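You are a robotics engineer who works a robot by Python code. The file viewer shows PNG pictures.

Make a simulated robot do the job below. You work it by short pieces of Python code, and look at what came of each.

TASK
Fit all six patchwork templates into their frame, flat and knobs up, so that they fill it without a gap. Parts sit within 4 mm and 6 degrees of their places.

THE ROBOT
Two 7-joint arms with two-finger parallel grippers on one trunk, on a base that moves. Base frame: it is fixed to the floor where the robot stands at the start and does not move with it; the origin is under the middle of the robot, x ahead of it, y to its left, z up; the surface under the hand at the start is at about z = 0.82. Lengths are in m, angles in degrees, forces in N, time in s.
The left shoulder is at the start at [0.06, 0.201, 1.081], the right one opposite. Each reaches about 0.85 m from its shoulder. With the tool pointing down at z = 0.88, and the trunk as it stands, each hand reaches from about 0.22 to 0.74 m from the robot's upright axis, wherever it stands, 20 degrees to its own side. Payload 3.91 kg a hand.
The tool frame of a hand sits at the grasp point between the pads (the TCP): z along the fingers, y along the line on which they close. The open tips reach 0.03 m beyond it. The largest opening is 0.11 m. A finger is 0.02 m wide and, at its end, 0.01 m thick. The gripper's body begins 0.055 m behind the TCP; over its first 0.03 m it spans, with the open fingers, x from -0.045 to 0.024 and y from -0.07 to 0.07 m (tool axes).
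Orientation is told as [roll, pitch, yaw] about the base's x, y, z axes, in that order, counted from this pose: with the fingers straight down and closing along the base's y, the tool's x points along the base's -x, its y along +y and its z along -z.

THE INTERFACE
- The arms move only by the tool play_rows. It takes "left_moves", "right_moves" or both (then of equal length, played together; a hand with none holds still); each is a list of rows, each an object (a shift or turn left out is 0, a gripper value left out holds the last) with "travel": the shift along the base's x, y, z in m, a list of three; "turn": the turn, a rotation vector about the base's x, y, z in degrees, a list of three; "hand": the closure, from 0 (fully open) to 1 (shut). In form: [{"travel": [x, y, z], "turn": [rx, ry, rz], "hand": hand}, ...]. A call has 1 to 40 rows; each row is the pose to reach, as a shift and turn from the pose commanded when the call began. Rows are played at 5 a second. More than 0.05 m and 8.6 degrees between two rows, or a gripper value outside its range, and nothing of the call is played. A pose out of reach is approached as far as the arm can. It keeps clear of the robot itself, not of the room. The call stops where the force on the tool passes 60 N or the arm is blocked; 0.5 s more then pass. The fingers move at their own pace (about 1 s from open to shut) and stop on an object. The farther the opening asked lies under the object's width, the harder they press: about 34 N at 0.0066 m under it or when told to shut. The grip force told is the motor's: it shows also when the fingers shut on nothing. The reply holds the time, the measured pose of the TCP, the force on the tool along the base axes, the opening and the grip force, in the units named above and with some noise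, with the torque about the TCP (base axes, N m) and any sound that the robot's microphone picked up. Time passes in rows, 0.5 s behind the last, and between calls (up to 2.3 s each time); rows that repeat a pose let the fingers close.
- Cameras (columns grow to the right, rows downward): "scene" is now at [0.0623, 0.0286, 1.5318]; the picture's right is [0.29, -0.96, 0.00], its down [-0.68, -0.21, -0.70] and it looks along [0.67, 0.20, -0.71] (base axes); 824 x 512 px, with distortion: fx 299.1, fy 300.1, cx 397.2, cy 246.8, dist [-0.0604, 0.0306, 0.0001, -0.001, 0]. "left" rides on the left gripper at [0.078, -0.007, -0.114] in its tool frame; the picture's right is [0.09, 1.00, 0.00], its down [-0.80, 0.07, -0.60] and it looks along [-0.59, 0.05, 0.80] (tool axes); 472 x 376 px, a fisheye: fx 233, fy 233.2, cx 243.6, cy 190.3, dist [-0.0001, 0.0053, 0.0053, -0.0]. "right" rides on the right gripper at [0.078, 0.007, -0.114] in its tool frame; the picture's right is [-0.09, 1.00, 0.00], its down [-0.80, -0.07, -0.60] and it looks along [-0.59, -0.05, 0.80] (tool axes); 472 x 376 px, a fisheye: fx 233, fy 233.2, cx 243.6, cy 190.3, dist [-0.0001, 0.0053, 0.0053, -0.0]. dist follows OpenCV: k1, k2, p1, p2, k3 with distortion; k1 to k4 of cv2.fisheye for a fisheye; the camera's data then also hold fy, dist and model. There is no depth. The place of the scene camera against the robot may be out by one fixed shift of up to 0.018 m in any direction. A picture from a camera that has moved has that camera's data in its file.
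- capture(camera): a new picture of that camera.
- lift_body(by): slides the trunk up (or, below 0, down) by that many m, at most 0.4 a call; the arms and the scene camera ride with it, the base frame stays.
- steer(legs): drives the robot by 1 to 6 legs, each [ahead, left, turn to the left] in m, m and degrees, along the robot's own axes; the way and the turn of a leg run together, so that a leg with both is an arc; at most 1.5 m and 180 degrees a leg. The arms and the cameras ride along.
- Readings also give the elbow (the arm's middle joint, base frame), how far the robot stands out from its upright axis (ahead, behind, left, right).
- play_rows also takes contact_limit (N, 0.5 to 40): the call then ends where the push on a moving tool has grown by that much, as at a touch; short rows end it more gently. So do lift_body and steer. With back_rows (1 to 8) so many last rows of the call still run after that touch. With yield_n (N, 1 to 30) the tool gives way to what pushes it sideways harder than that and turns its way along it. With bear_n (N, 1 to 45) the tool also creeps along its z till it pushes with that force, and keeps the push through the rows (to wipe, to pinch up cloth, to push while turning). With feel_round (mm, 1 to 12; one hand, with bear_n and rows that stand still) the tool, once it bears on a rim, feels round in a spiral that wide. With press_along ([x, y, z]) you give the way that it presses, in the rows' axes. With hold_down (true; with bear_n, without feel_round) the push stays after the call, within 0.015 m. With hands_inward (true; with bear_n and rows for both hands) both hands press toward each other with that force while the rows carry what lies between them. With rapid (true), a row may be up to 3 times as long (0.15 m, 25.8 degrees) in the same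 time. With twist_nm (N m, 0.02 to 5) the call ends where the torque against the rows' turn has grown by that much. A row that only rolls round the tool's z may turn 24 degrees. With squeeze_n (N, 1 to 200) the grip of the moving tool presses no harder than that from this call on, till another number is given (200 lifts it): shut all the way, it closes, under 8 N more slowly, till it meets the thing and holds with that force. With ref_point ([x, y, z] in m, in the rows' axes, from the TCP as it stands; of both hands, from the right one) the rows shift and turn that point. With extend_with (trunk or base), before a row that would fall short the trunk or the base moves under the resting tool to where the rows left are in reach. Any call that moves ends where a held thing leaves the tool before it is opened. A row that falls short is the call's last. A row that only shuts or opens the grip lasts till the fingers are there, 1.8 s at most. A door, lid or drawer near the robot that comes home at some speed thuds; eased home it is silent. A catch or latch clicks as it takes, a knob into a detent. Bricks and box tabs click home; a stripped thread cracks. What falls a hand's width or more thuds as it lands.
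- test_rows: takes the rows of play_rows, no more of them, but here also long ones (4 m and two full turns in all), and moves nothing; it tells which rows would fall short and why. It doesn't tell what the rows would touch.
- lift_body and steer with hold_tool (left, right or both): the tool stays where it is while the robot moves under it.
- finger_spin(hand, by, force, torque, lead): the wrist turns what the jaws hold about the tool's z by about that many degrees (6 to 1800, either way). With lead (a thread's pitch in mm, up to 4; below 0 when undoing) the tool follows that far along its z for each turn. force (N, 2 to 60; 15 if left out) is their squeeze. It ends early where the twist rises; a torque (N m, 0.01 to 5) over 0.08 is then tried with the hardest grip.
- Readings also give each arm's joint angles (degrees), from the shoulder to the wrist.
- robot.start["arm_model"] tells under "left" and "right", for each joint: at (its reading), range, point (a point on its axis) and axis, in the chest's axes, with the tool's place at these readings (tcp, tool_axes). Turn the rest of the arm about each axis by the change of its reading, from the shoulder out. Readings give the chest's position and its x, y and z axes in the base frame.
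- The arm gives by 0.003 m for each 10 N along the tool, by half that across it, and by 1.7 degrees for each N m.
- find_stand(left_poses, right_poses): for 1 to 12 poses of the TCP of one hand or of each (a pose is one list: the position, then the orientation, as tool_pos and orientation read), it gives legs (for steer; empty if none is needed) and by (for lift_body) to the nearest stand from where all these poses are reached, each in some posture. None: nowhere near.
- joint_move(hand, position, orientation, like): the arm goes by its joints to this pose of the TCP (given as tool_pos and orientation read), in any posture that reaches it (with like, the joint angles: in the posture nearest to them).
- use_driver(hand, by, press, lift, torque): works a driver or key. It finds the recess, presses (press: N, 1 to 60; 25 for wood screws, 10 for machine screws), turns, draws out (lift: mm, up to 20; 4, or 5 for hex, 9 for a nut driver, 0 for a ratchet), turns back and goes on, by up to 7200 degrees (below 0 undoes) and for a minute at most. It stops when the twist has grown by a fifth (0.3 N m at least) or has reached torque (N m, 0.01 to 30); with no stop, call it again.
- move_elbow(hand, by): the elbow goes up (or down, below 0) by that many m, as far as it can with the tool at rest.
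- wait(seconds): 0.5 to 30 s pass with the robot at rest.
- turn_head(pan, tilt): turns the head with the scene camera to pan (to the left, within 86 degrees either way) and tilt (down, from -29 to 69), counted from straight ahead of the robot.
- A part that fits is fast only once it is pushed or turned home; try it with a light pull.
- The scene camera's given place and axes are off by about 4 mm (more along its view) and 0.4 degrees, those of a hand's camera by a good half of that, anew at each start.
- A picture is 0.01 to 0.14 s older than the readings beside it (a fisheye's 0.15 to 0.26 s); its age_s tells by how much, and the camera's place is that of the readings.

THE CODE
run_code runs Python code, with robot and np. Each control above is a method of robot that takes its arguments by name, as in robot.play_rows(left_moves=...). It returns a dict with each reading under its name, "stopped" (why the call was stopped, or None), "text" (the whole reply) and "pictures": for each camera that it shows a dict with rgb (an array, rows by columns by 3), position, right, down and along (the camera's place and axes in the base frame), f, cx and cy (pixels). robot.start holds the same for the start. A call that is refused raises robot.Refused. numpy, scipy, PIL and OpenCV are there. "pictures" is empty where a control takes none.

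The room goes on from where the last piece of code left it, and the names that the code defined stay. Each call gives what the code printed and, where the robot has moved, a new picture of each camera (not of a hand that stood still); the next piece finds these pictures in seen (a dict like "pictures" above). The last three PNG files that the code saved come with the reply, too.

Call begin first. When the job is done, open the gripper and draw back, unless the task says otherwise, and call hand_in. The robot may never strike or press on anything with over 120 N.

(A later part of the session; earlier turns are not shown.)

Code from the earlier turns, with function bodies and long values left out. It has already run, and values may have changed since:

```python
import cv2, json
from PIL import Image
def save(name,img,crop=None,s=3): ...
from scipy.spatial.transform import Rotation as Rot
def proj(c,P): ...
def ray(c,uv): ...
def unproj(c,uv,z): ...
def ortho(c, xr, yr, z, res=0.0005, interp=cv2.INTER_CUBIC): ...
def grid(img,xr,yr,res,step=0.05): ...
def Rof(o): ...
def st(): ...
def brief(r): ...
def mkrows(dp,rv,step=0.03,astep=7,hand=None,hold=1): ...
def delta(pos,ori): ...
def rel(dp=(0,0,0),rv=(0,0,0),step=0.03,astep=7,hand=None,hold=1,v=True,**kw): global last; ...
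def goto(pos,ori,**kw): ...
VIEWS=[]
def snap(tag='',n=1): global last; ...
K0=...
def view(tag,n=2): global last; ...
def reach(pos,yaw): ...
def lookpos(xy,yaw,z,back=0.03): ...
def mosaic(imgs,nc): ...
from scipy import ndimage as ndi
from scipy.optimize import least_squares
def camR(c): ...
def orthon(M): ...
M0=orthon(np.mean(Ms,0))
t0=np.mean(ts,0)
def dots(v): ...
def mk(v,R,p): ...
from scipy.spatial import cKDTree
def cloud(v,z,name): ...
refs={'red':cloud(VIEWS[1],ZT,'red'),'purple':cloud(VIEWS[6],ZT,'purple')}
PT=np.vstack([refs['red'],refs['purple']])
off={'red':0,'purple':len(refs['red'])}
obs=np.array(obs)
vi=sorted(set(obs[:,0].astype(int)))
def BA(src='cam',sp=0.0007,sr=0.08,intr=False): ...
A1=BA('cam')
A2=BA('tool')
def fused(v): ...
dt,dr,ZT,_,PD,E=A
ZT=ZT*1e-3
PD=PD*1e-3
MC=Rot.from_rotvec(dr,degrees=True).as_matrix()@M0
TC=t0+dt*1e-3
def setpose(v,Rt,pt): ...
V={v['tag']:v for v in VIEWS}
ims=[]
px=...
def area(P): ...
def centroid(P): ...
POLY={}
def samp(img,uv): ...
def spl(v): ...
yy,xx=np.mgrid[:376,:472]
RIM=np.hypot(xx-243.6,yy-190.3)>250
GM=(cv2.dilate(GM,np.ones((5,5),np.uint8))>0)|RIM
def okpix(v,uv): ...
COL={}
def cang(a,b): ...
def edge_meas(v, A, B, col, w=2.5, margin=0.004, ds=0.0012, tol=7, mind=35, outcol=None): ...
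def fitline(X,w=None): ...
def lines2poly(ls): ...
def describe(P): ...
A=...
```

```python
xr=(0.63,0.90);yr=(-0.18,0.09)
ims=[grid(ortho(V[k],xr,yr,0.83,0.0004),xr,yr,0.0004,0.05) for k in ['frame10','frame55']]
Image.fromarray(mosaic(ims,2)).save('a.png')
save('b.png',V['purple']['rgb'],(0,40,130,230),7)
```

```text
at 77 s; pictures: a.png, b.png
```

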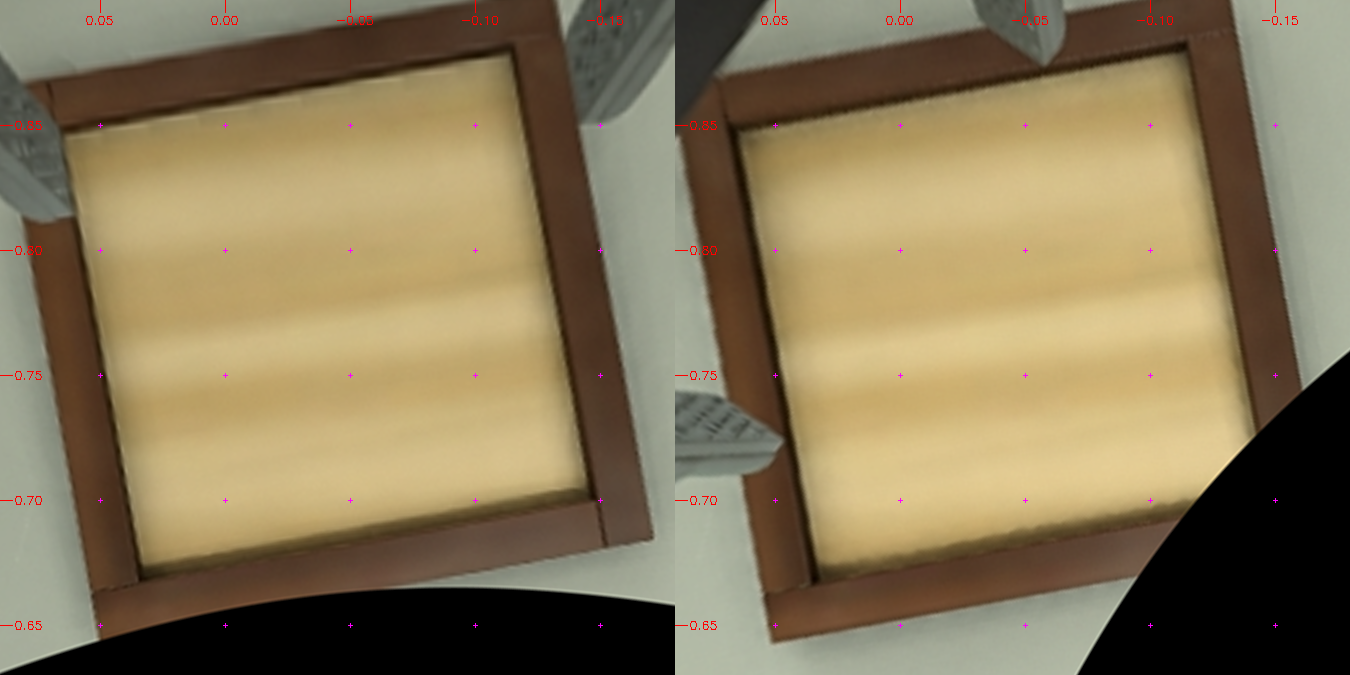

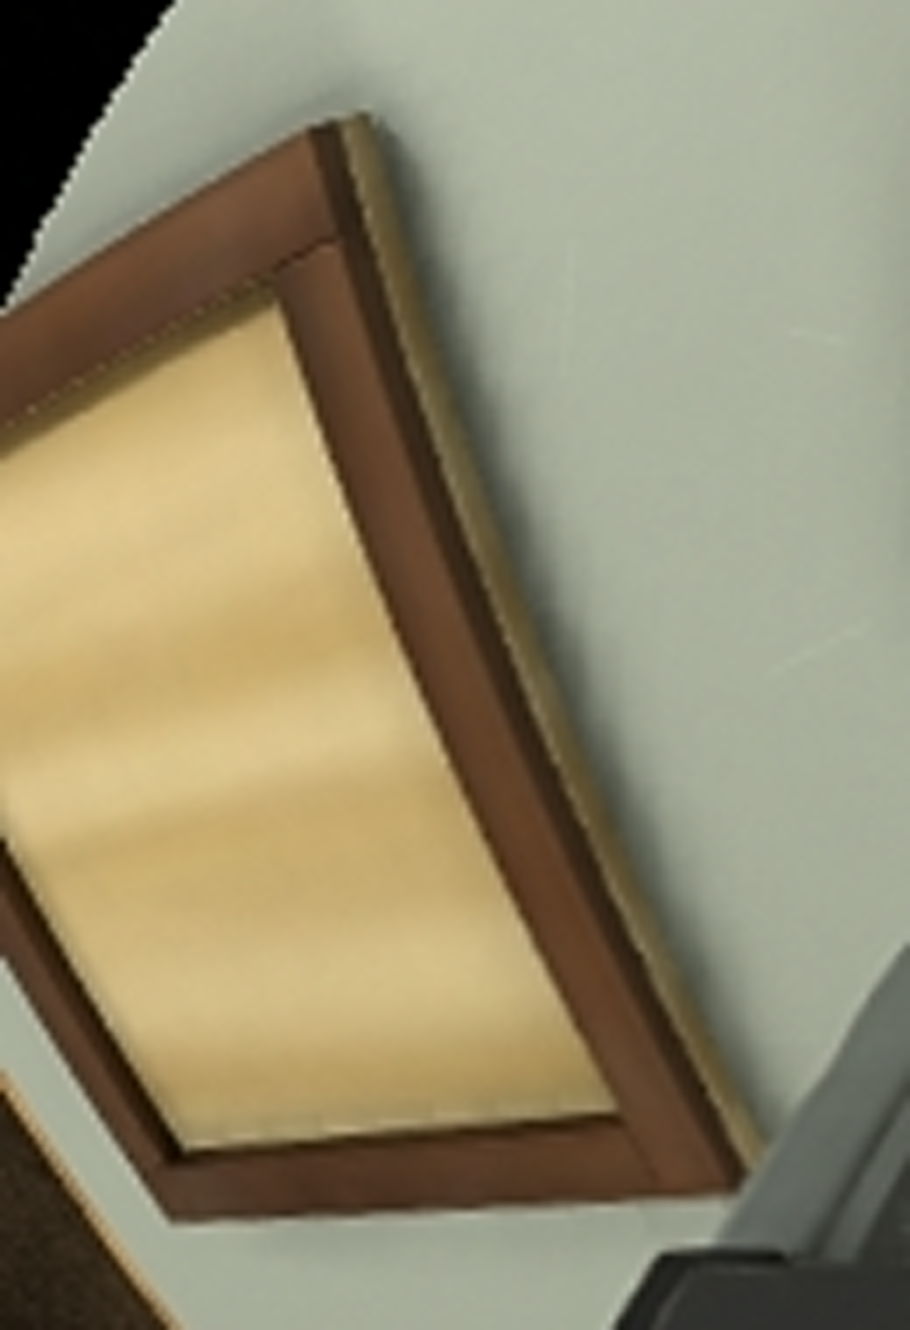

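```python
def rot2(a):
    a=np.radians(a); return np.array([[np.cos(a),-np.sin(a)],[np.sin(a),np.cos(a)]])
def rect(cx,cy,ang,a,b): return np.array([[a,b],[-a,b],[-a,-b],[a,-b]])@rot2(ang).T+[cx,cy]
BROWN=np.array([95,58,40.]);WOOD=np.array([205,178,115.]);TABLE=np.array([165,172,155.])
def generic_edge(v,A,B,fin,fout,w=2.5,margin=0.006,ds=0.002,mind=50):
    A=np.array(A,float);B=np.array(B,float);L=np.linalg.norm(B-A); d=(B-A)/L
    n=np.cross(d,[0,0,1.]); s=np.arange(margin,L-margin,ds)
    X=A+s[:,None]*d; u=proj(v,X); tn=proj(v,X+d*1e-4)-u; tn/=np.linalg.norm(tn,axis=1,keepdims=True)
    nn=np.c_[tn[:,1],-tn[:,0]]; nn*=np.sign(((proj(v,X+n*1e-4)-u)*nn).sum(1))[:,None]
    ok=okpix(v,u+nn*w)&okpix(v,u-nn*w); u=u[ok];nn=nn[ok]
    if len(u)==0: return np.zeros((0,2))
    t=np.linspace(-w,w,int(w*8)+1)
    pr=samp(spl(v),u[:,None]+t[None,:,None]*nn[:,None])
    ci=pr[:,:3].mean(1);co=pr[:,-3:].mean(1); dc=co-ci; nd=np.linalg.norm(dc,axis=1)
    good=fin(ci)&fout(co)&(nd>mind)
    a=((pr-ci[:,None])*dc[:,None]).sum(-1)/(nd**2+1e-9)[:,None]
    out=[]
    for i in np.nonzero(good)[0]:
        j=np.nonzero((a[i,:-1]<0.5)&(a[i,1:]>=0.5))[0]
        if len(j)!=1: continue
        j=j[0]; tt=t[j]+(0.5-a[i,j])/(a[i,j+1]-a[i,j])*(t[1]-t[0]); out.append(u[i]+tt*nn[i])
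    return np.array(out).reshape(-1,2)
isbrown=lambda c:(cang(c,BROWN)<12)&(c[:,0]<140)
istable=lambda c:(cang(c,TABLE)<5)&(c[:,0]>95)
iswood=lambda c:(cang(c,WOOD)<9)&(c[:,0]>135)
isdark=lambda c:(c[:,0]<125)
FR=dict(cx=0.7755,cy=-0.041,ang=10.3,ao=0.111,bo=0.111,ai=0.091,bi=0.091,zt=0.832,zf=0.826)
def frame_obs(v,F,w=2.5):
    out=[]
    O=rect(F['cx'],F['cy'],F['ang'],F['ao'],F['bo']); I=rect(F['cx'],F['cy'],F['ang'],F['ai'],F['bi'])
    for i in range(4):
        A=np.r_[O[i],F['zt']];B=np.r_[O[(i+1)%4],F['zt']]; n=np.cross((B-A)/np.linalg.norm(B-A),[0,0,1])
        if (v['position']-A)@n<0:
            u=generic_edge(v,A,B,isbrown,istable,w)
            if len(u)>5: out.append(('o',i,u))
        A=np.r_[I[i],F['zt']];B=np.r_[I[(i+1)%4],F['zt']]
        kind='t' if (v['position']-A)@n>0 else 'f'
        if kind=='f': A[2]=B[2]=F['zf']
        u=generic_edge(v,A,B,iswood,isdark,w)
        if len(u)>5: out.append((kind,i,u))
    return out
def frame_res(c,F,kind,i,u):
    z=F['zf'] if kind=='f' else F['zt']
    X=(unproj(c,u,z)[:,:2]-[F['cx'],F['cy']])@rot2(F['ang'])
    a,b=(F['ao'],F['bo']) if kind=='o' else (F['ai'],F['bi'])
    return [X[:,1]-b,-X[:,0]-a,-X[:,1]-b,X[:,0]-a][i]
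def pert(v,e):
    c=dict(v); R=Rot.from_rotvec(e[3:6],degrees=True).as_matrix()
    setpose(c,R@v['Rt'],v['pt']+np.array(e[:3])*1e-3); return c
FV=[v for v in VIEWS if v['tag'].startswith('frame')]+[V['purple'],V['yellow'],V['ov']]
keys=list(FR)
def fit_frame(FV,FR,iters=(5,3,2.5,2.5)):
  for w in iters:
    OB=[frame_obs(v,FR,w) for v in FV]
    sc=np.array([1 if k=='ang' else 1e-3 for k in keys]); f0=np.array([FR[k] for k in keys])
    def res(x):
        F=dict(zip(keys,f0+x[:9]*sc)); out=[]
        for j,v in enumerate(FV):
            e=x[9+6*j:15+6*j]; c=pert(v,e)
            for kind,i,u in OB[j]: out.append(frame_res(c,F,kind,i,u)/0.0002*np.sqrt(8/max(len(u),8)))
            out.append(e/np.array([.4,.4,.4,.05,.05,.05]))
        return np.concatenate(out)
    s=least_squares(res,np.zeros(9+6*len(FV)),loss='soft_l1')
    FR=dict(zip(keys,f0+s.x[:9]*sc))
  print({k:round(float(x),5) for k,x in FR.items()}, np.sqrt(np.diag(np.linalg.inv(s.jac.T@s.jac)))[:9].round(2))
  for j,v in enumerate(FV):
    e=s.x[9+6*j:15+6*j]; c=pert(v,e)
    print(v['tag'],e.round(2),[(k,i,len(u),float(np.median(frame_res(c,FR,k,i,u)*1000).round(2))) for k,i,u in OB[j]])
  return FR
FR=fit_frame(FV,FR)
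```

```text
{'cx': 0.7732, 'cy': -0.03936, 'ang': 10.39649, 'ao': 0.10373, 'bo': 0.10597, 'ai': 0.08362, 'bi': 0.08617, 'zt': 0.84614, 'zf': 0.84222} [0.29 0.33 0.03 0.5  0.5  0.39 0.4  1.11 1.11]
frame10 [ 0.07  0.83 -0.18  0.04 -0.04  0.05] [('o', 0, 71, -0.04), ('f', 0, 62, 0.13), ('f', 1, 81, -0.07), ('o', 2, 71, -0.01), ('f', 2, 77, 0.09), ('o', 3, 93, -0.12), ('f', 3, 79, 0.01)]
frame100 [-3.92 -0.03 -2.99  0.03 -1.3   0.01] [('o', 1, 46, 1.78), ('f', 1, 81, -0.9), ('f', 2, 12, -0.04), ('o', 3, 69, -0.11), ('f', 3, 60, 0.05)]
frame55 [ 0.22 -0.1  -0.3  -0.01 -0.01 -0.01] [('f', 1, 69, 0.04), ('f', 2, 13, -0.01), ('o', 3, 58, -0.06), ('f', 3, 66, 0.09)]
frame-35 [-0.06 -0.44  0.37  0.08 -0.05 -0.01] [('o', 0, 62, -0.16), ('f', 0, 51, 0.23), ('f', 1, 68, -0.09), ('o', 2, 64, 0.16), ('f', 2, 71, -0.07), ('o', 3, 62, -0.13), ('f', 3, 43, 0.06)]
frame-80 [-0.56 -1.09  0.6  -0.02  0.01 -0.06] [('f', 0, 40, -0.12), ('f', 1, 81, 0.15), ('o', 2, 81, 0.06), ('f', 2, 72, -0.24), ('o', 3, 41, -0.19), ('f', 3, 36, 0.47)]
frame-168 [ 0.24  1.27  0.26 -0.02 -0.13 -0.03] [('o', 0, 76, -0.02), ('f', 0, 37, -0.02), ('o', 1, 47, 0.15), ('f', 1, 15, -0.14), ('o', 2, 58, -0.03), ('f', 2, 65, 0.01)]
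purple [ 0.5   0.06  1.03 -0.03 -0.01  0.03] [('f', 1, 23, -0.07), ('o', 3, 90, 0.13), ('f', 3, 77, -0.13)]
yellow [-0.  0. -0. -0.  0.  0.] []
ov [ 0.    0.   -1.92  0.03  0.    0.07] [('f', 1, 48, 0.07), ('o', 3, 99, -0.2), ('f', 3, 78, 0.3)]
at 77 s; pictures: none, as the robot has not moved
```

```python
xr=(0.63,0.92);yr=(-0.185,0.105)
ims=[grid(ortho(V[k],xr,yr,0.835,0.00055),xr,yr,0.00055,0.05) for k in ['frame10','frame100','frame55','frame-35','frame-80','frame-168']]
Image.fromarray(mosaic(ims,3)).save('a.png')
```

```text
at 77 s; pictures: a.png
```

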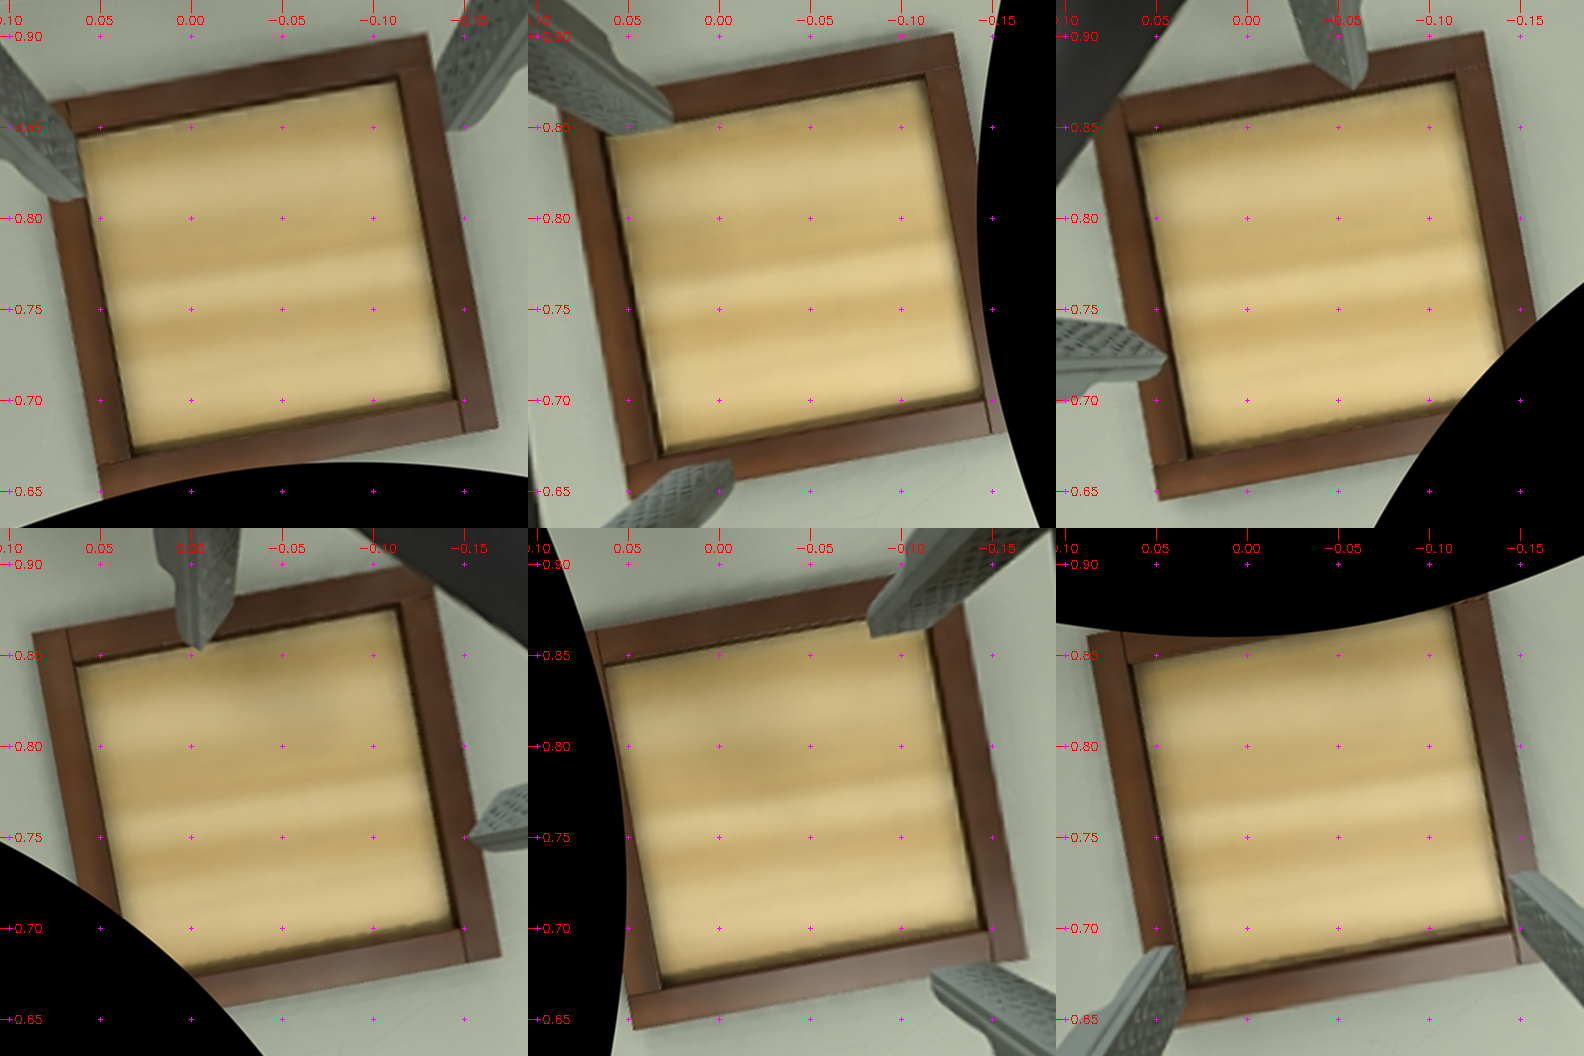

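```python
_fo=frame_obs
def frame_obs(v,F,w=2.5):
    return [o for o in _fo(v,F,w) if not (o[1]==1 and o[0]!='o')]
FR=dict(cx=0.7733,cy=-0.0413,ang=10.4,ao=0.1105,bo=0.1105,ai=0.0905,bi=0.0905,zt=0.835,zf=0.828)
FR=fit_frame(FV,FR,iters=(3,2.5,2.5))
```

```text
{'cx': 0.7729, 'cy': -0.04057, 'ang': 10.35444, 'ao': 0.10948, 'bo': 0.10949, 'ai': 0.09067, 'bi': 0.09035, 'zt': 0.83806, 'zf': 0.8308} [0.2  0.25 0.03 0.1  0.11 0.09 0.09 0.28 0.28]
frame10 [-0.07 -0.01  0.15  0.   -0.04 -0.01] [('o', 0, 76, 0.08), ('f', 0, 66, 0.01), ('o', 1, 31, -0.1), ('o', 2, 75, -0.01), ('f', 2, 74, 0.08), ('o', 3, 97, -0.04), ('f', 3, 82, -0.07)]
frame100 [-0.36 -0.39  0.04  0.03  0.08  0.07] [('o', 0, 97, -0.18), ('f', 0, 71, 0.13), ('o', 1, 53, 0.07), ('o', 2, 23, 0.12), ('f', 2, 57, -0.14), ('o', 3, 73, -0.01), ('f', 3, 64, 0.05)]
frame55 [-0.23  0.6  -0.52  0.05  0.02 -0.01] [('o', 0, 64, -0.13), ('f', 0, 66, 0.05), ('o', 1, 66, 0.07), ('o', 2, 75, 0.05), ('f', 2, 65, -0.11), ('o', 3, 62, 0.0), ('f', 3, 72, 0.1)]
frame-35 [ 0.28  0.37 -0.3   0.02 -0.03 -0.08] [('o', 0, 64, 0.18), ('f', 0, 24, -0.05), ('o', 1, 59, -0.12), ('o', 2, 69, -0.04), ('f', 2, 79, 0.19), ('o', 3, 65, -0.07), ('f', 3, 43, -0.07)]
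frame-80 [ 0.79  0.56  0.84 -0.03 -0.02 -0.04] [('f', 0, 35, -0.06), ('o', 1, 34, 0.04), ('o', 2, 89, -0.19), ('f', 2, 78, 0.15), ('o', 3, 79, 0.19), ('f', 3, 28, -0.16)]
frame-168 [ 0.06 -0.54  0.04 -0.01 -0.01  0.07] [('o', 0, 80, -0.08), ('f', 0, 48, 0.08), ('o', 1, 50, 0.01), ('o', 2, 60, 0.1), ('f', 2, 55, -0.09)]
purple [-0.01 -0.21  0.15 -0.01  0.05  0.01] [('t', 0, 84, -0.0), ('o', 1, 12, 0.0), ('o', 2, 32, 0.08), ('f', 2, 36, -0.06), ('o', 3, 91, -0.08), ('f', 3, 82, 0.07)]
yellow [-0.19 -0.3   0.14 -0.02  0.03 -0.02] [('t', 0, 59, -0.03), ('o', 2, 59, -0.0), ('f', 2, 64, 0.02), ('f', 3, 6, 0.02)]
ov [ 0.08  0.11 -0.47 -0.13  0.03 -0.  ] [('t', 0, 85, -0.05), ('o', 1, 40, 0.06), ('o', 2, 50, 0.08), ('f', 2, 56, -0.14), ('o', 3, 104, -0.03), ('f', 3, 82, 0.07)]
at 77 s; pictures: none, as the robot has not moved
```

```python
names=list(POLY)
for k in names: print(k,describe(POLY[k]))
def edge_by_len(k,L):
    P=POLY[k]; l=np.linalg.norm(np.roll(P,-1,0)-P,axis=1)*1000; return int(np.argmin(abs(l-L)))
# wall sides: 0: y=+h (runs -x), 1: x=-h, 2: y=-h, 3: x=+h
WALL=[('teal',edge_by_len('teal',106.5),0),('yellow',edge_by_len('yellow',70.5),0),('yellow',edge_by_len('yellow',94.5),1),('purple',edge_by_len('purple',82.5),1),
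('purple',edge_by_len('purple',67.7),2),('green',edge_by_len('green',107.3),2),('green',edge_by_len('green',59.2),3),('blue',edge_by_len('blue',55.2),3),('teal',edge_by_len('teal',60.7),3)]
WN=np.array([[0,1.],[-1,0],[0,-1],[1,0]])
LOC={k:POLY[k]-centroid(POLY[k]) for k in names}
def enorm(P,i):
    d=P[(i+1)%len(P)]-P[i]; d=d/np.linalg.norm(d); return np.array([d[1],-d[0]])
def place(k,p): return LOC[k]@rot2(p[2]).T+p[:2]
h=0.089; pose0={}
for k in names:
    ws=[w for w in WALL if w[0]==k]
    if not ws: continue
    n=enorm(LOC[k],ws[0][1]); m=WN[ws[0][2]]
    a=np.degrees(np.arctan2(m[1],m[0])-np.arctan2(n[1],n[0])); Q=place(k,np.array([0,0,a])); t=np.zeros(2)
    for _,e,s in ws: t+=WN[s]*(h-Q[e]@WN[s])
    pose0[k]=np.r_[t,a]
Q=place('blue',pose0['blue']); e=edge_by_len('blue',55.2); pose0['blue'][1]+=-(Q[e,1]+Q[(e+1)%4,1])/2
def draw_layout(poses,name,h=0.0905,s=4000):
    im=np.full((860,860,3),235,np.uint8)
    f=lambda P:np.round(np.c_[430-P[:,1]*s,430-P[:,0]*s]*16).astype(np.int32)
    cv2.polylines(im,[f(rect(0,0,0,h,h))],True,(0,0,0),1,cv2.LINE_AA,4)
    for k,p in poses.items():
        Q=place(k,p); cv2.fillPoly(im,[f(Q)],tuple(map(int,COL[k])),cv2.LINE_AA,4)
        for i in range(len(Q)):
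            m=(Q[i]+Q[(i+1)%len(Q)])/2-enorm(Q,i)*0.005; cv2.putText(im,str(i),tuple((f(m[None])[0]//16).tolist()),0,0.6,(255,255,255),2)
    Image.fromarray(im).save(name)
# red: search its rotation for least overlap
def ras(Q,s=2000):
    im=np.zeros((400,400),np.uint8); cv2.fillPoly(im,[np.round((Q*s+200)*16).astype(np.int32)],1,8,4); return im
free=ras(rect(0,0,0,h,h)).astype(int)
for k,p in pose0.items(): free=free*(1-ras(place(k,p)))
free=ndi.binary_opening(free,iterations=4); cy_,cx_=ndi.center_of_mass(free); c0=(np.array([cx_,cy_])-200)/2000
sc=[(ras(place('red',np.r_[c0,a]))*free).sum() for a in range(360)]
pose0['red']=np.r_[c0,np.argmax(sc)]; print(pose0,max(sc)/free.sum())
draw_layout(pose0,'a.png')
```

```text
green len [ 59.2 122.1 107.3] ang [89.5 61.5 29. ] area 3175
yellow len [ 40.  117.5  70.5  94.5] ang [116.6  80.6  72.9  90. ] area 5646
purple len [ 67.7  52.9 127.1  82.5] ang [ 89.6 151.3  55.4  63.7] area 5563
red len [28.6 86.  67.5 74.3 87. ] ang [124.8 108.9 109.4  97.5  99.3] area 7689
teal len [ 60.7 106.5  43.3 121.2] ang [ 80.6  90.2 107.3  82. ] area 5828
blue len [85.8 42.9 55.2 53.2] ang [ 70.9  70.9 119.3  98.9] area 3191
{'green': array([ 5.30598438e-02, -6.92721256e-02, -2.35973196e+02]), 'yellow': array([-6.05878772e-02,  4.21367822e-02,  1.27545395e+02]), 'purple': array([-4.75310315e-02, -5.70113239e-02,  7.89862382e+01]), 'teal': array([3.56050015e-02, 6.26373667e-02, 1.82318892e+02]), 'blue': array([ 6.46821756e-02, -1.89644387e-03, -1.07546875e+01]), 'red': array([ 2.39563230e-03, -6.54915249e-03,  1.44000000e+02])} 0.9891759776536313
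at 77 s; pictures: a.png
```

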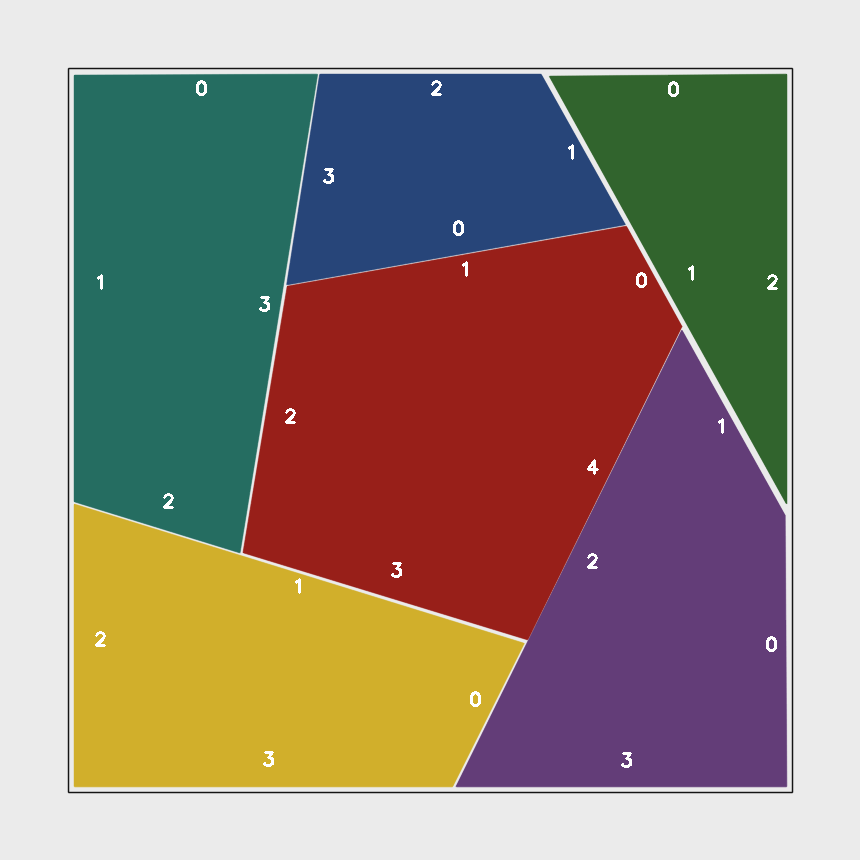

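```python
def view2(tag,n=2):
    v=view(tag,n); v['Rc']=orthon(camR(v)); v['pc']=np.array(v['position'])
    v['fR'],v['fp']=fused(v); setpose(v,v['fR'],v['fp']); V[tag]=v; return v
def campose(xyz,yaw,pitch):
    o=[0,pitch,yaw]; return np.array(xyz)-Rof(o)@TC,o
goto([0.70,0.1,0.98],-80,astep=8)
for k,yaw in [('purple',-60),('yellow',-40),('green',0),('teal',60),('blue',110),('red',100)]:
    p,o=campose(np.r_[centroid(POLY[k]),ZT+0.205],yaw,16)
    t=reach(p,o); print(k,p.round(3),t)
    if t.startswith('every'):
        goto(p,o,astep=8,v=False); view2(k+'_top')
Image.fromarray(mosaic([v['rgb'][:230] for v in VIEWS if v['tag'].endswith('_top')],3)).save('a.png')
```

```text
t 79.4 pos [0.6991, 0.1003, 0.9823] ori [0.2, 0.2, -79.7] F [-0.4, 0.2, 0.1] M [-0.03, 0.01, 0.0] open 0.1099 g 0.0 q [19.0, 20.8, -61.4, 95.4, 16.6, 55.2, 56.3] stop None
    ["right joints allow a turn about the tool's z of: [150.0, -250.0]"]
purple [0.71  0.228 0.909] every row is in reach
yellow [0.627 0.255 0.909] every row is in reach
green [0.625 0.42  0.909] every row is in reach
teal [0.657 0.61  0.909] every row is in reach
blue [0.756 0.603 0.909] right hand would fall short: row 4, 5, 6 (row 4: joint 4 at its end (1 is at the shoulder); short by 0.007 m and 3.0 degrees; no clear posture reaches the last pose from here; it does with the base 0.1 m ahead and 0.0 to the left; it does with the tool turned by [10.0, -27.0, 8.0] degrees about the base axes; with extend_with the robot looks for a place from which the rows are in reach)
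red [0.722 0.452 0.909] every row is in reach
at 93 s; pictures: scene, right, a.png
```

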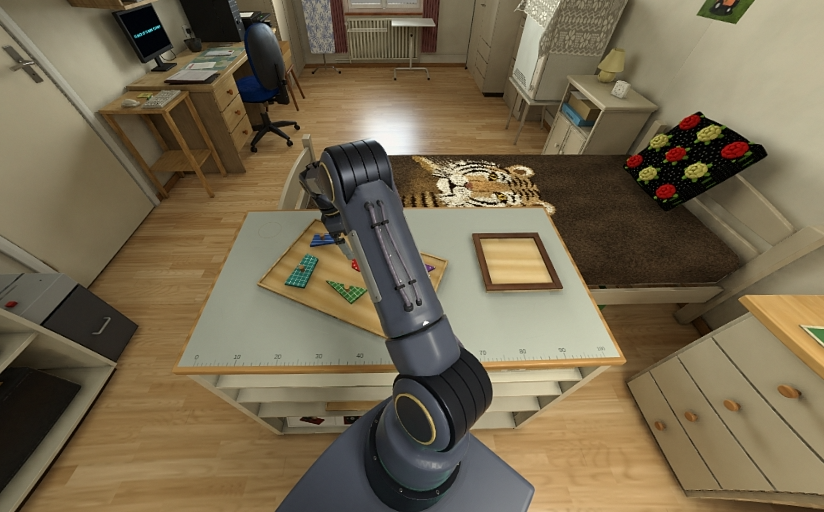

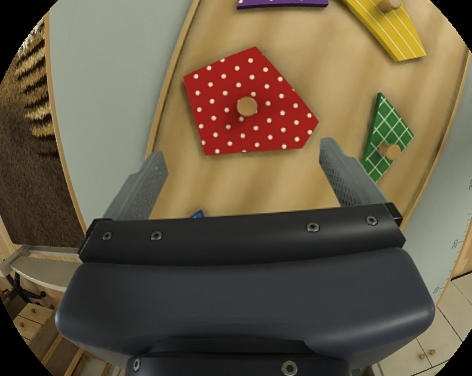

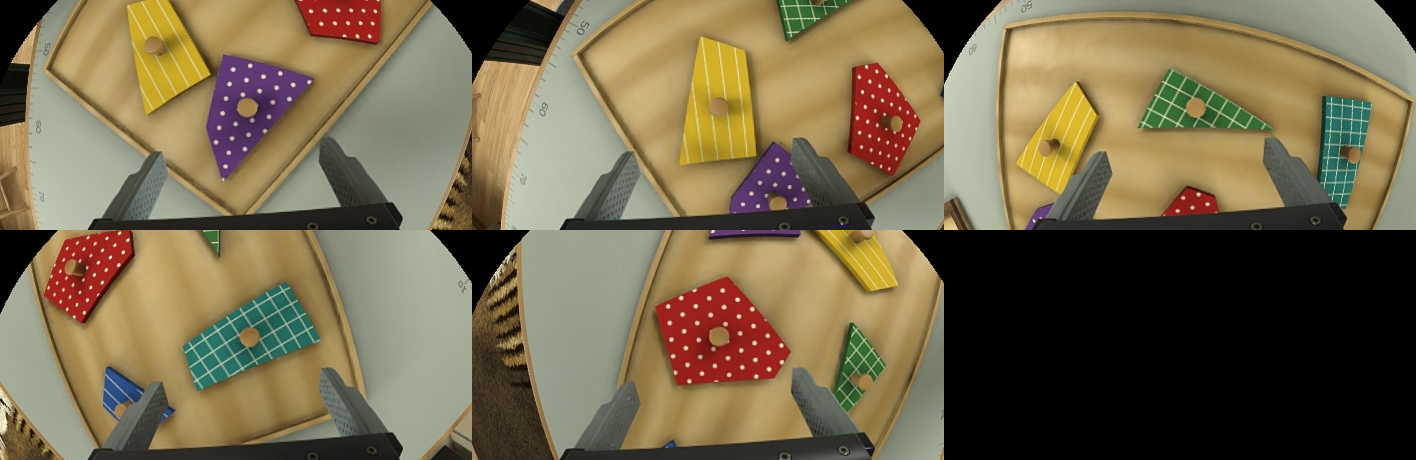

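```python
p,o=campose(np.r_[centroid(POLY['blue']),ZT+0.205],165,16)
t=reach(p,o); print(t)
if t.startswith('every'):
    goto(p,o,astep=8); view2('blue_top')
TV=[v for v in VIEWS if not v['tag'].startswith('frame')]
Tpd=cKDTree(PD)
def dot_obs(v,P=None):
    d=dots(v)
    if len(d)<3: return np.zeros(0,int),np.zeros((0,2))
    uv=np.array([x[1:] for x in d]); dd,j=Tpd.query(unproj(v,uv,ZT)[:,:2]); m=dd<0.0025
    return j[m],uv[m]
def piece_obs(v,k,P,z,w=2.5,maxd=0.33,front=0.003,**kw):
    out=[]
    for i in range(len(P)):
        A=np.r_[P[i],z];B=np.r_[P[(i+1)%len(P)],z]; n=np.r_[enorm(P,i),0]
        if (v['position']-A)@n>front or np.linalg.norm(v['position']-(A+B)/2)>maxd: continue
        u=edge_meas(v,A,B,COL[k],w,**kw)
        if len(u)>=5: out.append((k,i,u))
    return out
for v in TV: v['dob']=dot_obs(v)
for it in range(2):
    OB=[sum([piece_obs(v,k,POLY[k],ZT) for k in names],[]) for v in TV]
    idx={};n=0
    for k in names: idx[k]=n; n+=2*len(POLY[k])
    def res(x,ret=False):
        PP={k:POLY[k]+x[idx[k]:idx[k]+2*len(POLY[k])].reshape(-1,2)*1e-3 for k in names}; out=[];cs=[]
        for j,v in enumerate(TV):
            e=x[n+6*j:n+6*j+6]; c=pert(v,e); cs.append(c)
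            jj,uv=v['dob']
            if len(jj): out.append(((proj(c,np.c_[PD[jj],np.full(len(jj),ZT)])-uv)/0.15).ravel())
            for k,i,u in OB[j]:
                X=unproj(c,u,ZT); dist=np.linalg.norm(X.mean(0)-c['position'])
                out.append((X[:,:2]-PP[k][i])@enorm(PP[k],i)/(0.00012*(dist/0.2)**2)*np.sqrt(8/max(len(u),8)))
            out.append(e/np.array([.4,.4,.5,.05,.05,.05]))
        if ret: return PP,cs
        return np.concatenate(out)
    s=least_squares(res,np.zeros(n+6*len(TV)),loss='soft_l1',max_nfev=15)
    PP,cs=res(s.x,True); POLY=PP
    print(s.x[n:].reshape(-1,6)[-6:].round(2))
    for v,c in zip(TV,cs): setpose(v,c['Rt'],c['pt'])
for k in names: print(k,describe(POLY[k]),centroid(POLY[k]).round(4))
for j,v in enumerate(TV):
    if v['tag'].endswith('top'): print(v['tag'],len(v['dob'][0]),[(k,i,len(u),float(np.median((unproj(v,u,ZT)[:,:2]-POLY[k][i])@enorm(POLY[k],i)*1000).round(2))) for k,i,u in OB[j]])
```

```text
every row is in reach
t 95.0 pos [0.7275, 0.5805, 0.912] ori [0.1, 16.2, 164.9] F [0.0, -0.2, 0.1] M [-0.01, -0.04, -0.01] open 0.1099 g 0.0 q [7.1, 56.4, -7.9, 56.1, -32.2, 59.7, -102.5] stop None
    ["right joints allow a turn about the tool's z of: [310.0, -80.0]"]
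[[ 0.16  0.36  0.22  0.08  0.01 -0.03]
 [ 0.62  0.46 -0.61 -0.03  0.03  0.02]
 [ 0.58  0.37  0.42 -0.05 -0.01  0.08]
 [ 0.32 -0.62  0.07 -0.08 -0.06 -0.05]
 [-0.26 -0.57  0.95  0.01 -0.06 -0.03]
 [-0.5  -0.3  -0.36 -0.01  0.   -0.03]]
[[ 0.02 -0.03 -0.02  0.03  0.02 -0.01]
 [ 0.04 -0.01 -0.07  0.01 -0.    0.01]
 [ 0.11 -0.01  0.05  0.    0.02  0.01]
 [ 0.01 -0.1  -0.1  -0.   -0.02 -0.  ]
 [ 0.01  0.02  0.05 -0.03  0.01 -0.  ]
 [-0.05 -0.01 -0.12 -0.02 -0.    0.01]]
green len [ 59.2 123.1 108. ] ang [90.  61.3 28.8] area 3198 [0.5844 0.4286]
yellow len [ 40.2 117.5  70.6  94.6] ang [116.2  80.9  73.   89.9] area 5672 [0.6004 0.2881]
purple len [ 67.7  53.3 127.3  82.5] ang [ 89.7 151.2  55.3  63.8] area 5580 [0.6964 0.2683]
red len [28.6 86.  67.5 74.2 87.1] ang [124.7 109.  109.4  97.6  99.3] area 7689 [0.7209 0.41  ]
teal len [ 60.7 106.6  43.3 121.2] ang [ 80.6  90.2 107.2  82. ] area 5834 [0.6291 0.5786]
blue len [85.5 42.5 55.  52.8] ang [ 70.7  71.  119.1  99.2] area 3151 [0.7624 0.5619]
purple_top 33 [('yellow', 1, 63, -0.06), ('purple', 0, 46, 0.03), ('purple', 1, 37, 0.05), ('purple', 2, 86, 0.11), ('purple', 3, 54, -0.02), ('red', 3, 35, -0.1)]
yellow_top 40 [('yellow', 0, 7, -0.08), ('yellow', 1, 73, 0.07), ('yellow', 2, 43, -0.04), ('yellow', 3, 67, -0.0), ('purple', 3, 7, 0.04), ('red', 0, 13, 0.08), ('red', 3, 45, -0.23), ('red', 4, 52, -0.23)]
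green_top 4 [('green', 0, 33, -0.0), ('green', 1, 54, -0.03), ('yellow', 1, 50, -0.01), ('yellow', 2, 24, -0.03), ('teal', 0, 35, -0.0), ('teal', 3, 43, -0.01)]
teal_top 28 [('red', 1, 10, -0.04), ('red', 2, 17, -0.29), ('red', 3, 47, 0.02), ('teal', 0, 34, 0.01), ('teal', 1, 65, -0.01), ('teal', 2, 15, 0.06), ('teal', 3, 58, -0.01), ('blue', 1, 21, -0.09)]
red_top 30 [('green', 2, 20, 0.09), ('yellow', 0, 20, 0.08), ('yellow', 1, 20, -0.03), ('red', 0, 13, -0.05), ('red', 1, 55, 0.06), ('red', 2, 41, -0.0), ('red', 3, 47, 0.04), ('red', 4, 54, 0.03)]
blue_top 31 [('red', 0, 13, -0.04), ('red', 1, 56, -0.14), ('red', 2, 38, -0.12), ('teal', 1, 9, 0.02), ('teal', 3, 10, -0.0), ('blue', 0, 52, -0.0), ('blue', 1, 23, 0.01), ('blue', 2, 40, 0.02), ('blue', 3, 29, 0.02)]
at 96 s; pictures: scene, right
```

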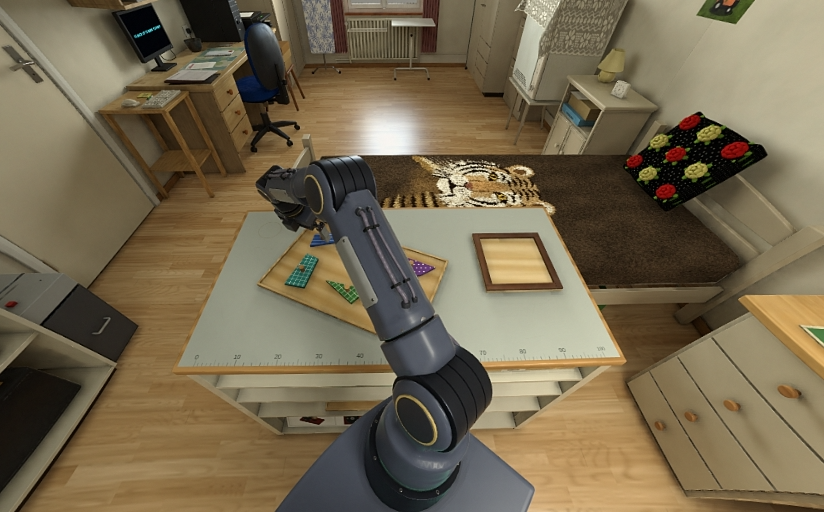

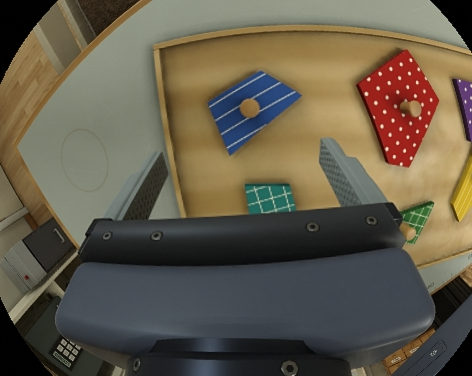

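```python
CEN={k:centroid(POLY[k]) for k in names}; LOC={k:POLY[k]-CEN[k] for k in names}
PAIRS=[('teal',3,'blue',3),('teal',3,'red',2),('yellow',1,'teal',2),('yellow',1,'red',3),('purple',2,'yellow',0),('purple',2,'red',4),('green',1,'purple',1),('green',1,'red',0),('green',1,'blue',1),('red',1,'blue',0)]
HI=0.0905
def gaps(poses,h=HI):
    gw={};gp={}
    for k,e,s in WALL:
        if k in poses:
            Q=place(k,poses[k]); gw[(k,e)]=np.array([h-Q[e]@WN[s],h-Q[(e+1)%len(Q)]@WN[s]])*1000
    for a,i,b,j in PAIRS:
        if a in poses and b in poses:
            A=place(a,poses[a]);B=place(b,poses[b]); n=enorm(A,i)
            gp[(a,b)]=np.array([(B[j]-A[i])@n,(B[(j+1)%len(B)]-A[i])@n])*1000
    return gw,gp
def solve_layout(ratio=1.0):
    def res(x):
        ps={k:np.r_[x[1+3*i:3+3*i]*1e-3,x[3+3*i]] for i,k in enumerate(names)}
        gw,gp=gaps(ps); return np.r_[np.concatenate(list(gw.values()))-x[0]*ratio,np.concatenate(list(gp.values()))-x[0]]
    s=least_squares(res,np.r_[1,np.concatenate([pose0[k]*[1e3,1e3,1] for k in names])]); x=s.x
    print('gap',x[0],'rms',s.fun.std())
    return {k:np.r_[x[1+3*i:3+3*i]*1e-3,x[3+3*i]] for i,k in enumerate(names)}
LAY=solve_layout(1.0)
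gw,gp=gaps(LAY); print({k:v.round(2).tolist() for k,v in gw.items()});print({k:v.round(2).tolist() for k,v in gp.items()})
print({k:(v*[1e3,1e3,1]).round(2).tolist() for k,v in LAY.items()})
# knobs: overlay guess of a cylinder at the centroid
ims=[]
for k,tag in [('red','red'),('red','blue'),('red','red-20'),('purple','red'),('yellow','green'),('blue','red-20'),('teal','green_top'),('green','yellow')]:
    v=V[tag]; c=proj(v,np.r_[CEN[k],ZT+0.008]); x0,y0=int(c[0])-30,int(c[1])-30
    im=cv2.resize(np.pad(v['rgb'],((40,40),(40,40),(0,0)))[y0+40:y0+100,x0+40:x0+100],None,fx=6,fy=6,interpolation=cv2.INTER_CUBIC)
    a=np.radians(np.arange(0,360,20))
    for z,col in [(ZT,(0,255,255)),(ZT+0.02,(0,0,255))]:
        for u in proj(v,np.c_[CEN[k][0]+0.0075*np.cos(a),CEN[k][1]+0.0075*np.sin(a),np.full(len(a),z)]):
            cv2.circle(im,tuple(np.round((u-[x0,y0]+0.5)*6-0.5).astype(int).tolist()),1,col,-1)
    for z,col in [(ZT,(0,255,255)),(ZT-0.008,(255,255,255))]:
        P=POLY[k]
        for i in range(len(P)):
            for s_ in np.linspace(0,1,25):
                u=proj(v,np.r_[P[i]*s_+P[i-1]*(1-s_),z]); cv2.circle(im,tuple(np.round((u-[x0,y0]+0.5)*6-0.5).astype(int).tolist()),1,col,-1)
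    ims.append(im)
Image.fromarray(mosaic(ims,4)).save('a.png')
```

```text
gap 1.2652658466245639 rms 0.1259301087196099
{('teal', 1): [1.4, 1.23], ('yellow', 2): [1.33, 1.31], ('yellow', 3): [1.17, 1.24], ('purple', 3): [1.36, 1.06], ('purple', 0): [1.11, 1.21], ('green', 2): [1.41, 1.55], ('green', 0): [1.33, 1.43], ('blue', 2): [1.19, 1.05], ('teal', 0): [1.13, 1.24]}
{('teal', 'blue'): [1.33, 1.28], ('teal', 'red'): [1.34, 1.15], ('yellow', 'teal'): [1.26, 1.09], ('yellow', 'red'): [1.3, 1.35], ('purple', 'yellow'): [1.25, 1.43], ('purple', 'red'): [1.01, 1.14], ('green', 'purple'): [1.26, 1.27], ('green', 'red'): [1.42, 1.46], ('green', 'blue'): [1.28, 1.39], ('red', 'blue'): [1.1, 1.21]}
{'green': [53.14, -69.25, -236.05], 'yellow': [-60.82, 42.25, 127.55], 'purple': [-47.74, -57.56, 78.8], 'red': [2.49, -6.56, 143.91], 'teal': [36.02, 62.81, 182.25], 'blue': [65.26, -2.18, -11.03]}
at 96 s; pictures: a.png
```

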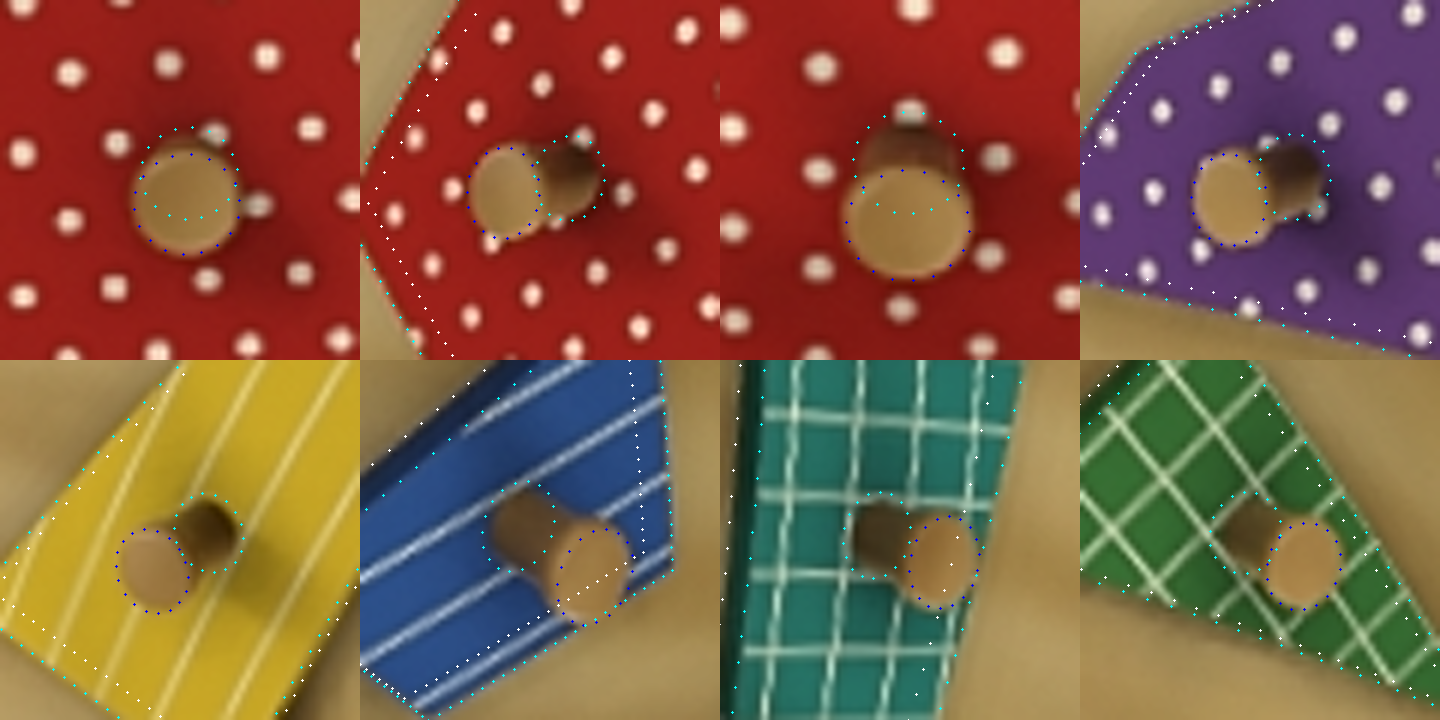

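```python
LAY=solve_layout(0.8)
KROT=-90
def target(k):
    p=LAY[k]; a=FR['ang']+KROT
    return np.r_[rot2(a)@p[:2]+[FR['cx'],FR['cy']],(p[2]+a+180)%360-180]
for k in names: print(k,target(k).round(4))
# piece templates (local grid)
RES=0.0004
def inside_dist(P,X): return np.min([-(X-P[i])@enorm(P,i) for i in range(len(P))],0)
def knob_mask(v,R,t):
    a=np.radians(np.arange(0,360,20)); ring=np.c_[0.009*np.cos(a),0.009*np.sin(a),0*a]
    u=proj(v,np.vstack([ring,ring+[0,0,0.021]])@R.T+t)
    m=np.zeros((376,472),np.uint8); cv2.fillConvexPoly(m,cv2.convexHull(u.round().astype(np.int32)),1)
    return cv2.dilate(m,np.ones((3,3),np.uint8))>0
CH={'yellow':2,'red':1,'purple':1,'green':0,'teal':0,'blue':0}
TP={}
def warp(v,k,R,t):
    G=TP[k]['G']; u=proj(v,np.dstack([G,np.zeros(G.shape[:2])])@R.T+t)
    I=ndi.map_coordinates(spl(v)[...,CH[k]],[u[...,1],u[...,0]],order=3,prefilter=False,mode='nearest')
    return I,u
def feat(I,m):
    m=m.astype(float); f=lambda s:ndi.gaussian_filter(I*m,s)/(ndi.gaussian_filter(m,s)+1e-6)
    lo=f(10); return (f(1.5)-lo)/(lo+15)
for k in names:
    P=LOC[k]; gx=np.arange(P[:,0].min(),P[:,0].max(),RES);gy=np.arange(P[:,1].min(),P[:,1].max(),RES)
    G=np.stack(np.meshgrid(gx,gy,indexing='ij'),-1); TP[k]={'G':G}
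    v=V[k+'_top']; t=np.r_[CEN[k],ZT]; I,u=warp(v,k,np.eye(3),t)
    km=knob_mask(v,np.eye(3),t); ui=u.round().astype(int)
    TP[k]['I']=I; TP[k]['m']=(inside_dist(P,G)>0.002)&~km[ui[...,1],ui[...,0]]
def Rz(a): return Rot.from_euler('z',a,degrees=True).as_matrix()
def piece_edges(v,k,R,t,w=2.5,front=0.004,**kw):
    P=np.c_[LOC[k],np.zeros(len(LOC[k]))]@R.T+t; out=[]
    for i in range(len(P)):
        A=P[i];B=P[(i+1)%len(P)]; n=R@np.r_[enorm(LOC[k],i),0]
        if (v['position']-A)@n>front: continue
        u=edge_meas(v,A,B,COL[k],w,**kw)
        if len(u)>=5: out.append((i,u))
    return out
def to_local(v,u,R,t):
    d=ray(v,u)@R; p=(v['position']-t)@R
    return (p+d*(-p[2]/d[:,2:3]))[:,:2]
def fit_piece(v,k,R,t,sz=2.0,stilt=1.0,ws=(5,3,2.5,2.5),verbose=True,usetex=True):
    R0=R.copy();t0_=t.copy(); x=np.zeros(6)
    def pose(x): return Rot.from_rotvec(x[3:],degrees=True).as_matrix()@R0,t0_+x[:3]*1e-3
    for it,w in enumerate(ws):
        R,t=pose(x); v2=dict(v); v2['spl']=spl(v); v2['mask']=v.get('mask',GM)|knob_mask(v,R,t)
        E=piece_edges(v2,k,R,t,w)
        I,u=warp(v,k,R,t); m=TP[k]['m']&okpix(v2,u.reshape(-1,2)).reshape(I.shape)
        tex=usetex and it>0 and m.sum()>500
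        if tex:
            T=feat(TP[k]['I'],m); mm=ndi.binary_erosion(m,iterations=2); mm[1::2]=0; mm[:,1::2]=0
            F=feat(I,m); gain=T[mm].std()/F[mm].std()
        def res(x,parts=False):
            R,t=pose(x); out=[]
            for i,uu in E: out.append((to_local(v,uu,R,t)-LOC[k][i])@enorm(LOC[k],i)/0.00012*np.sqrt(6/max(len(uu),6)))
            if tex: out.append((feat(warp(v,k,R,t)[0],m)[mm]*gain-T[mm])/T[mm].std()*0.35)
            out.append(x/np.array([10,10,sz,stilt,stilt,10]))
            return out if parts else np.concatenate(out)
        s=least_squares(res,x,loss='soft_l1',max_nfev=12,diff_step=None,x_scale=1.0,jac=lambda x:np.stack([(res(x+np.eye(6)[j]*0.02)-res(x-np.eye(6)[j]*0.02))/0.04 for j in range(6)],1)); x=s.x
    R,t=pose(x)
    if verbose:
        sd=np.sqrt(np.diag(np.linalg.inv(s.jac.T@s.jac)))
        cc=np.corrcoef(feat(warp(v,k,R,t)[0],m)[mm],T[mm])[0,1] if tex else 0
        print(' ',k,'d',x.round(2),'sd',sd.round(2),'cc %.3f'%cc,[(i,len(uu),float((np.median((to_local(v,uu,R,t)-LOC[k][i])@enorm(LOC[k],i))*1000).round(2))) for i,uu in E])
    return R,t
for k,tag in [('yellow','yellow'),('red','red-20'),('teal','teal'),('blue','blue'),('green','green'),('purple','purple')]:
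    fit_piece(V[tag],k,np.eye(3),np.r_[CEN[k],ZT])
goto([0.66,0.42,0.96],80,astep=8,v=False)
goto(np.r_[CEN['yellow'],0.905],12,astep=8,hand=0.62)
v=view2('y_pre')
```

```text
gap 1.4241064048737173 rms 0.12620390206972507
green [ 0.7142 -0.1055 44.2976]
yellow [8.03600e-01 2.70000e-02 4.78872e+01]
purple [ 0.7076 -0.0038 -0.8526]
red [ 7.66900e-01 -4.42000e-02  6.42488e+01]
teal [ 8.413000e-01 -6.480000e-02  1.026081e+02]
blue [  0.7825  -0.1053 -90.6862]
  yellow d [-0.05  0.08 -0.13 -0.67 -0.04 -0.08] sd [0.08 0.09 0.22 0.44 0.41 0.11] cc 0.986 [(0, 13, 0.01), (2, 42, -0.0), (3, 72, -0.02)]
  red d [-0.09  0.07  0.32  0.05  0.5  -0.05] sd [0.06 0.04 0.15 0.13 0.17 0.06] cc 0.995 [(1, 56, 0.04), (2, 40, -0.03), (3, 48, -0.06), (4, 44, 0.04)]
  teal d [ 0.04  0.02  0.19  0.08  0.36 -0.02] sd [0.04 0.04 0.19 0.45 0.22 0.05] cc 0.977 [(0, 34, 0.05), (1, 65, -0.01), (2, 13, -0.01), (3, 57, -0.03)]
  blue d [-0.07 -0.04  0.2   0.25  0.1   0.03] sd [0.09 0.09 0.34 0.64 0.53 0.16] cc 0.974 [(1, 22, 0.03), (2, 40, 0.0), (3, 29, 0.0)]
  green d [-0.01  0.07  0.33 -0.4   1.45 -0.16] sd [0.1  0.08 0.45 0.47 0.97 0.14] cc 0.993 [(0, 31, 0.01), (1, 47, -0.03)]
  purple d [-0.04 -0.06  0.05 -0.27 -0.23 -0.11] sd [0.05 0.06 0.21 0.34 0.46 0.08] cc 0.995 [(1, 36, 0.06), (2, 82, -0.0), (3, 56, -0.03)]
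t 101.0 pos [0.6016, 0.2871, 0.9041] ori [0.1, -0.4, 11.9] F [0.0, -0.5, -0.1] M [-0.02, 0.01, 0.0] open 0.0422 g 0.1 q [4.5, 21.9, -39.3, 117.1, -2.7, 32.1, 9.5] stop None
    ["right joints allow a turn about the tool's z of: [220.0, -210.0]"]
at 102 s; pictures: scene, right
```

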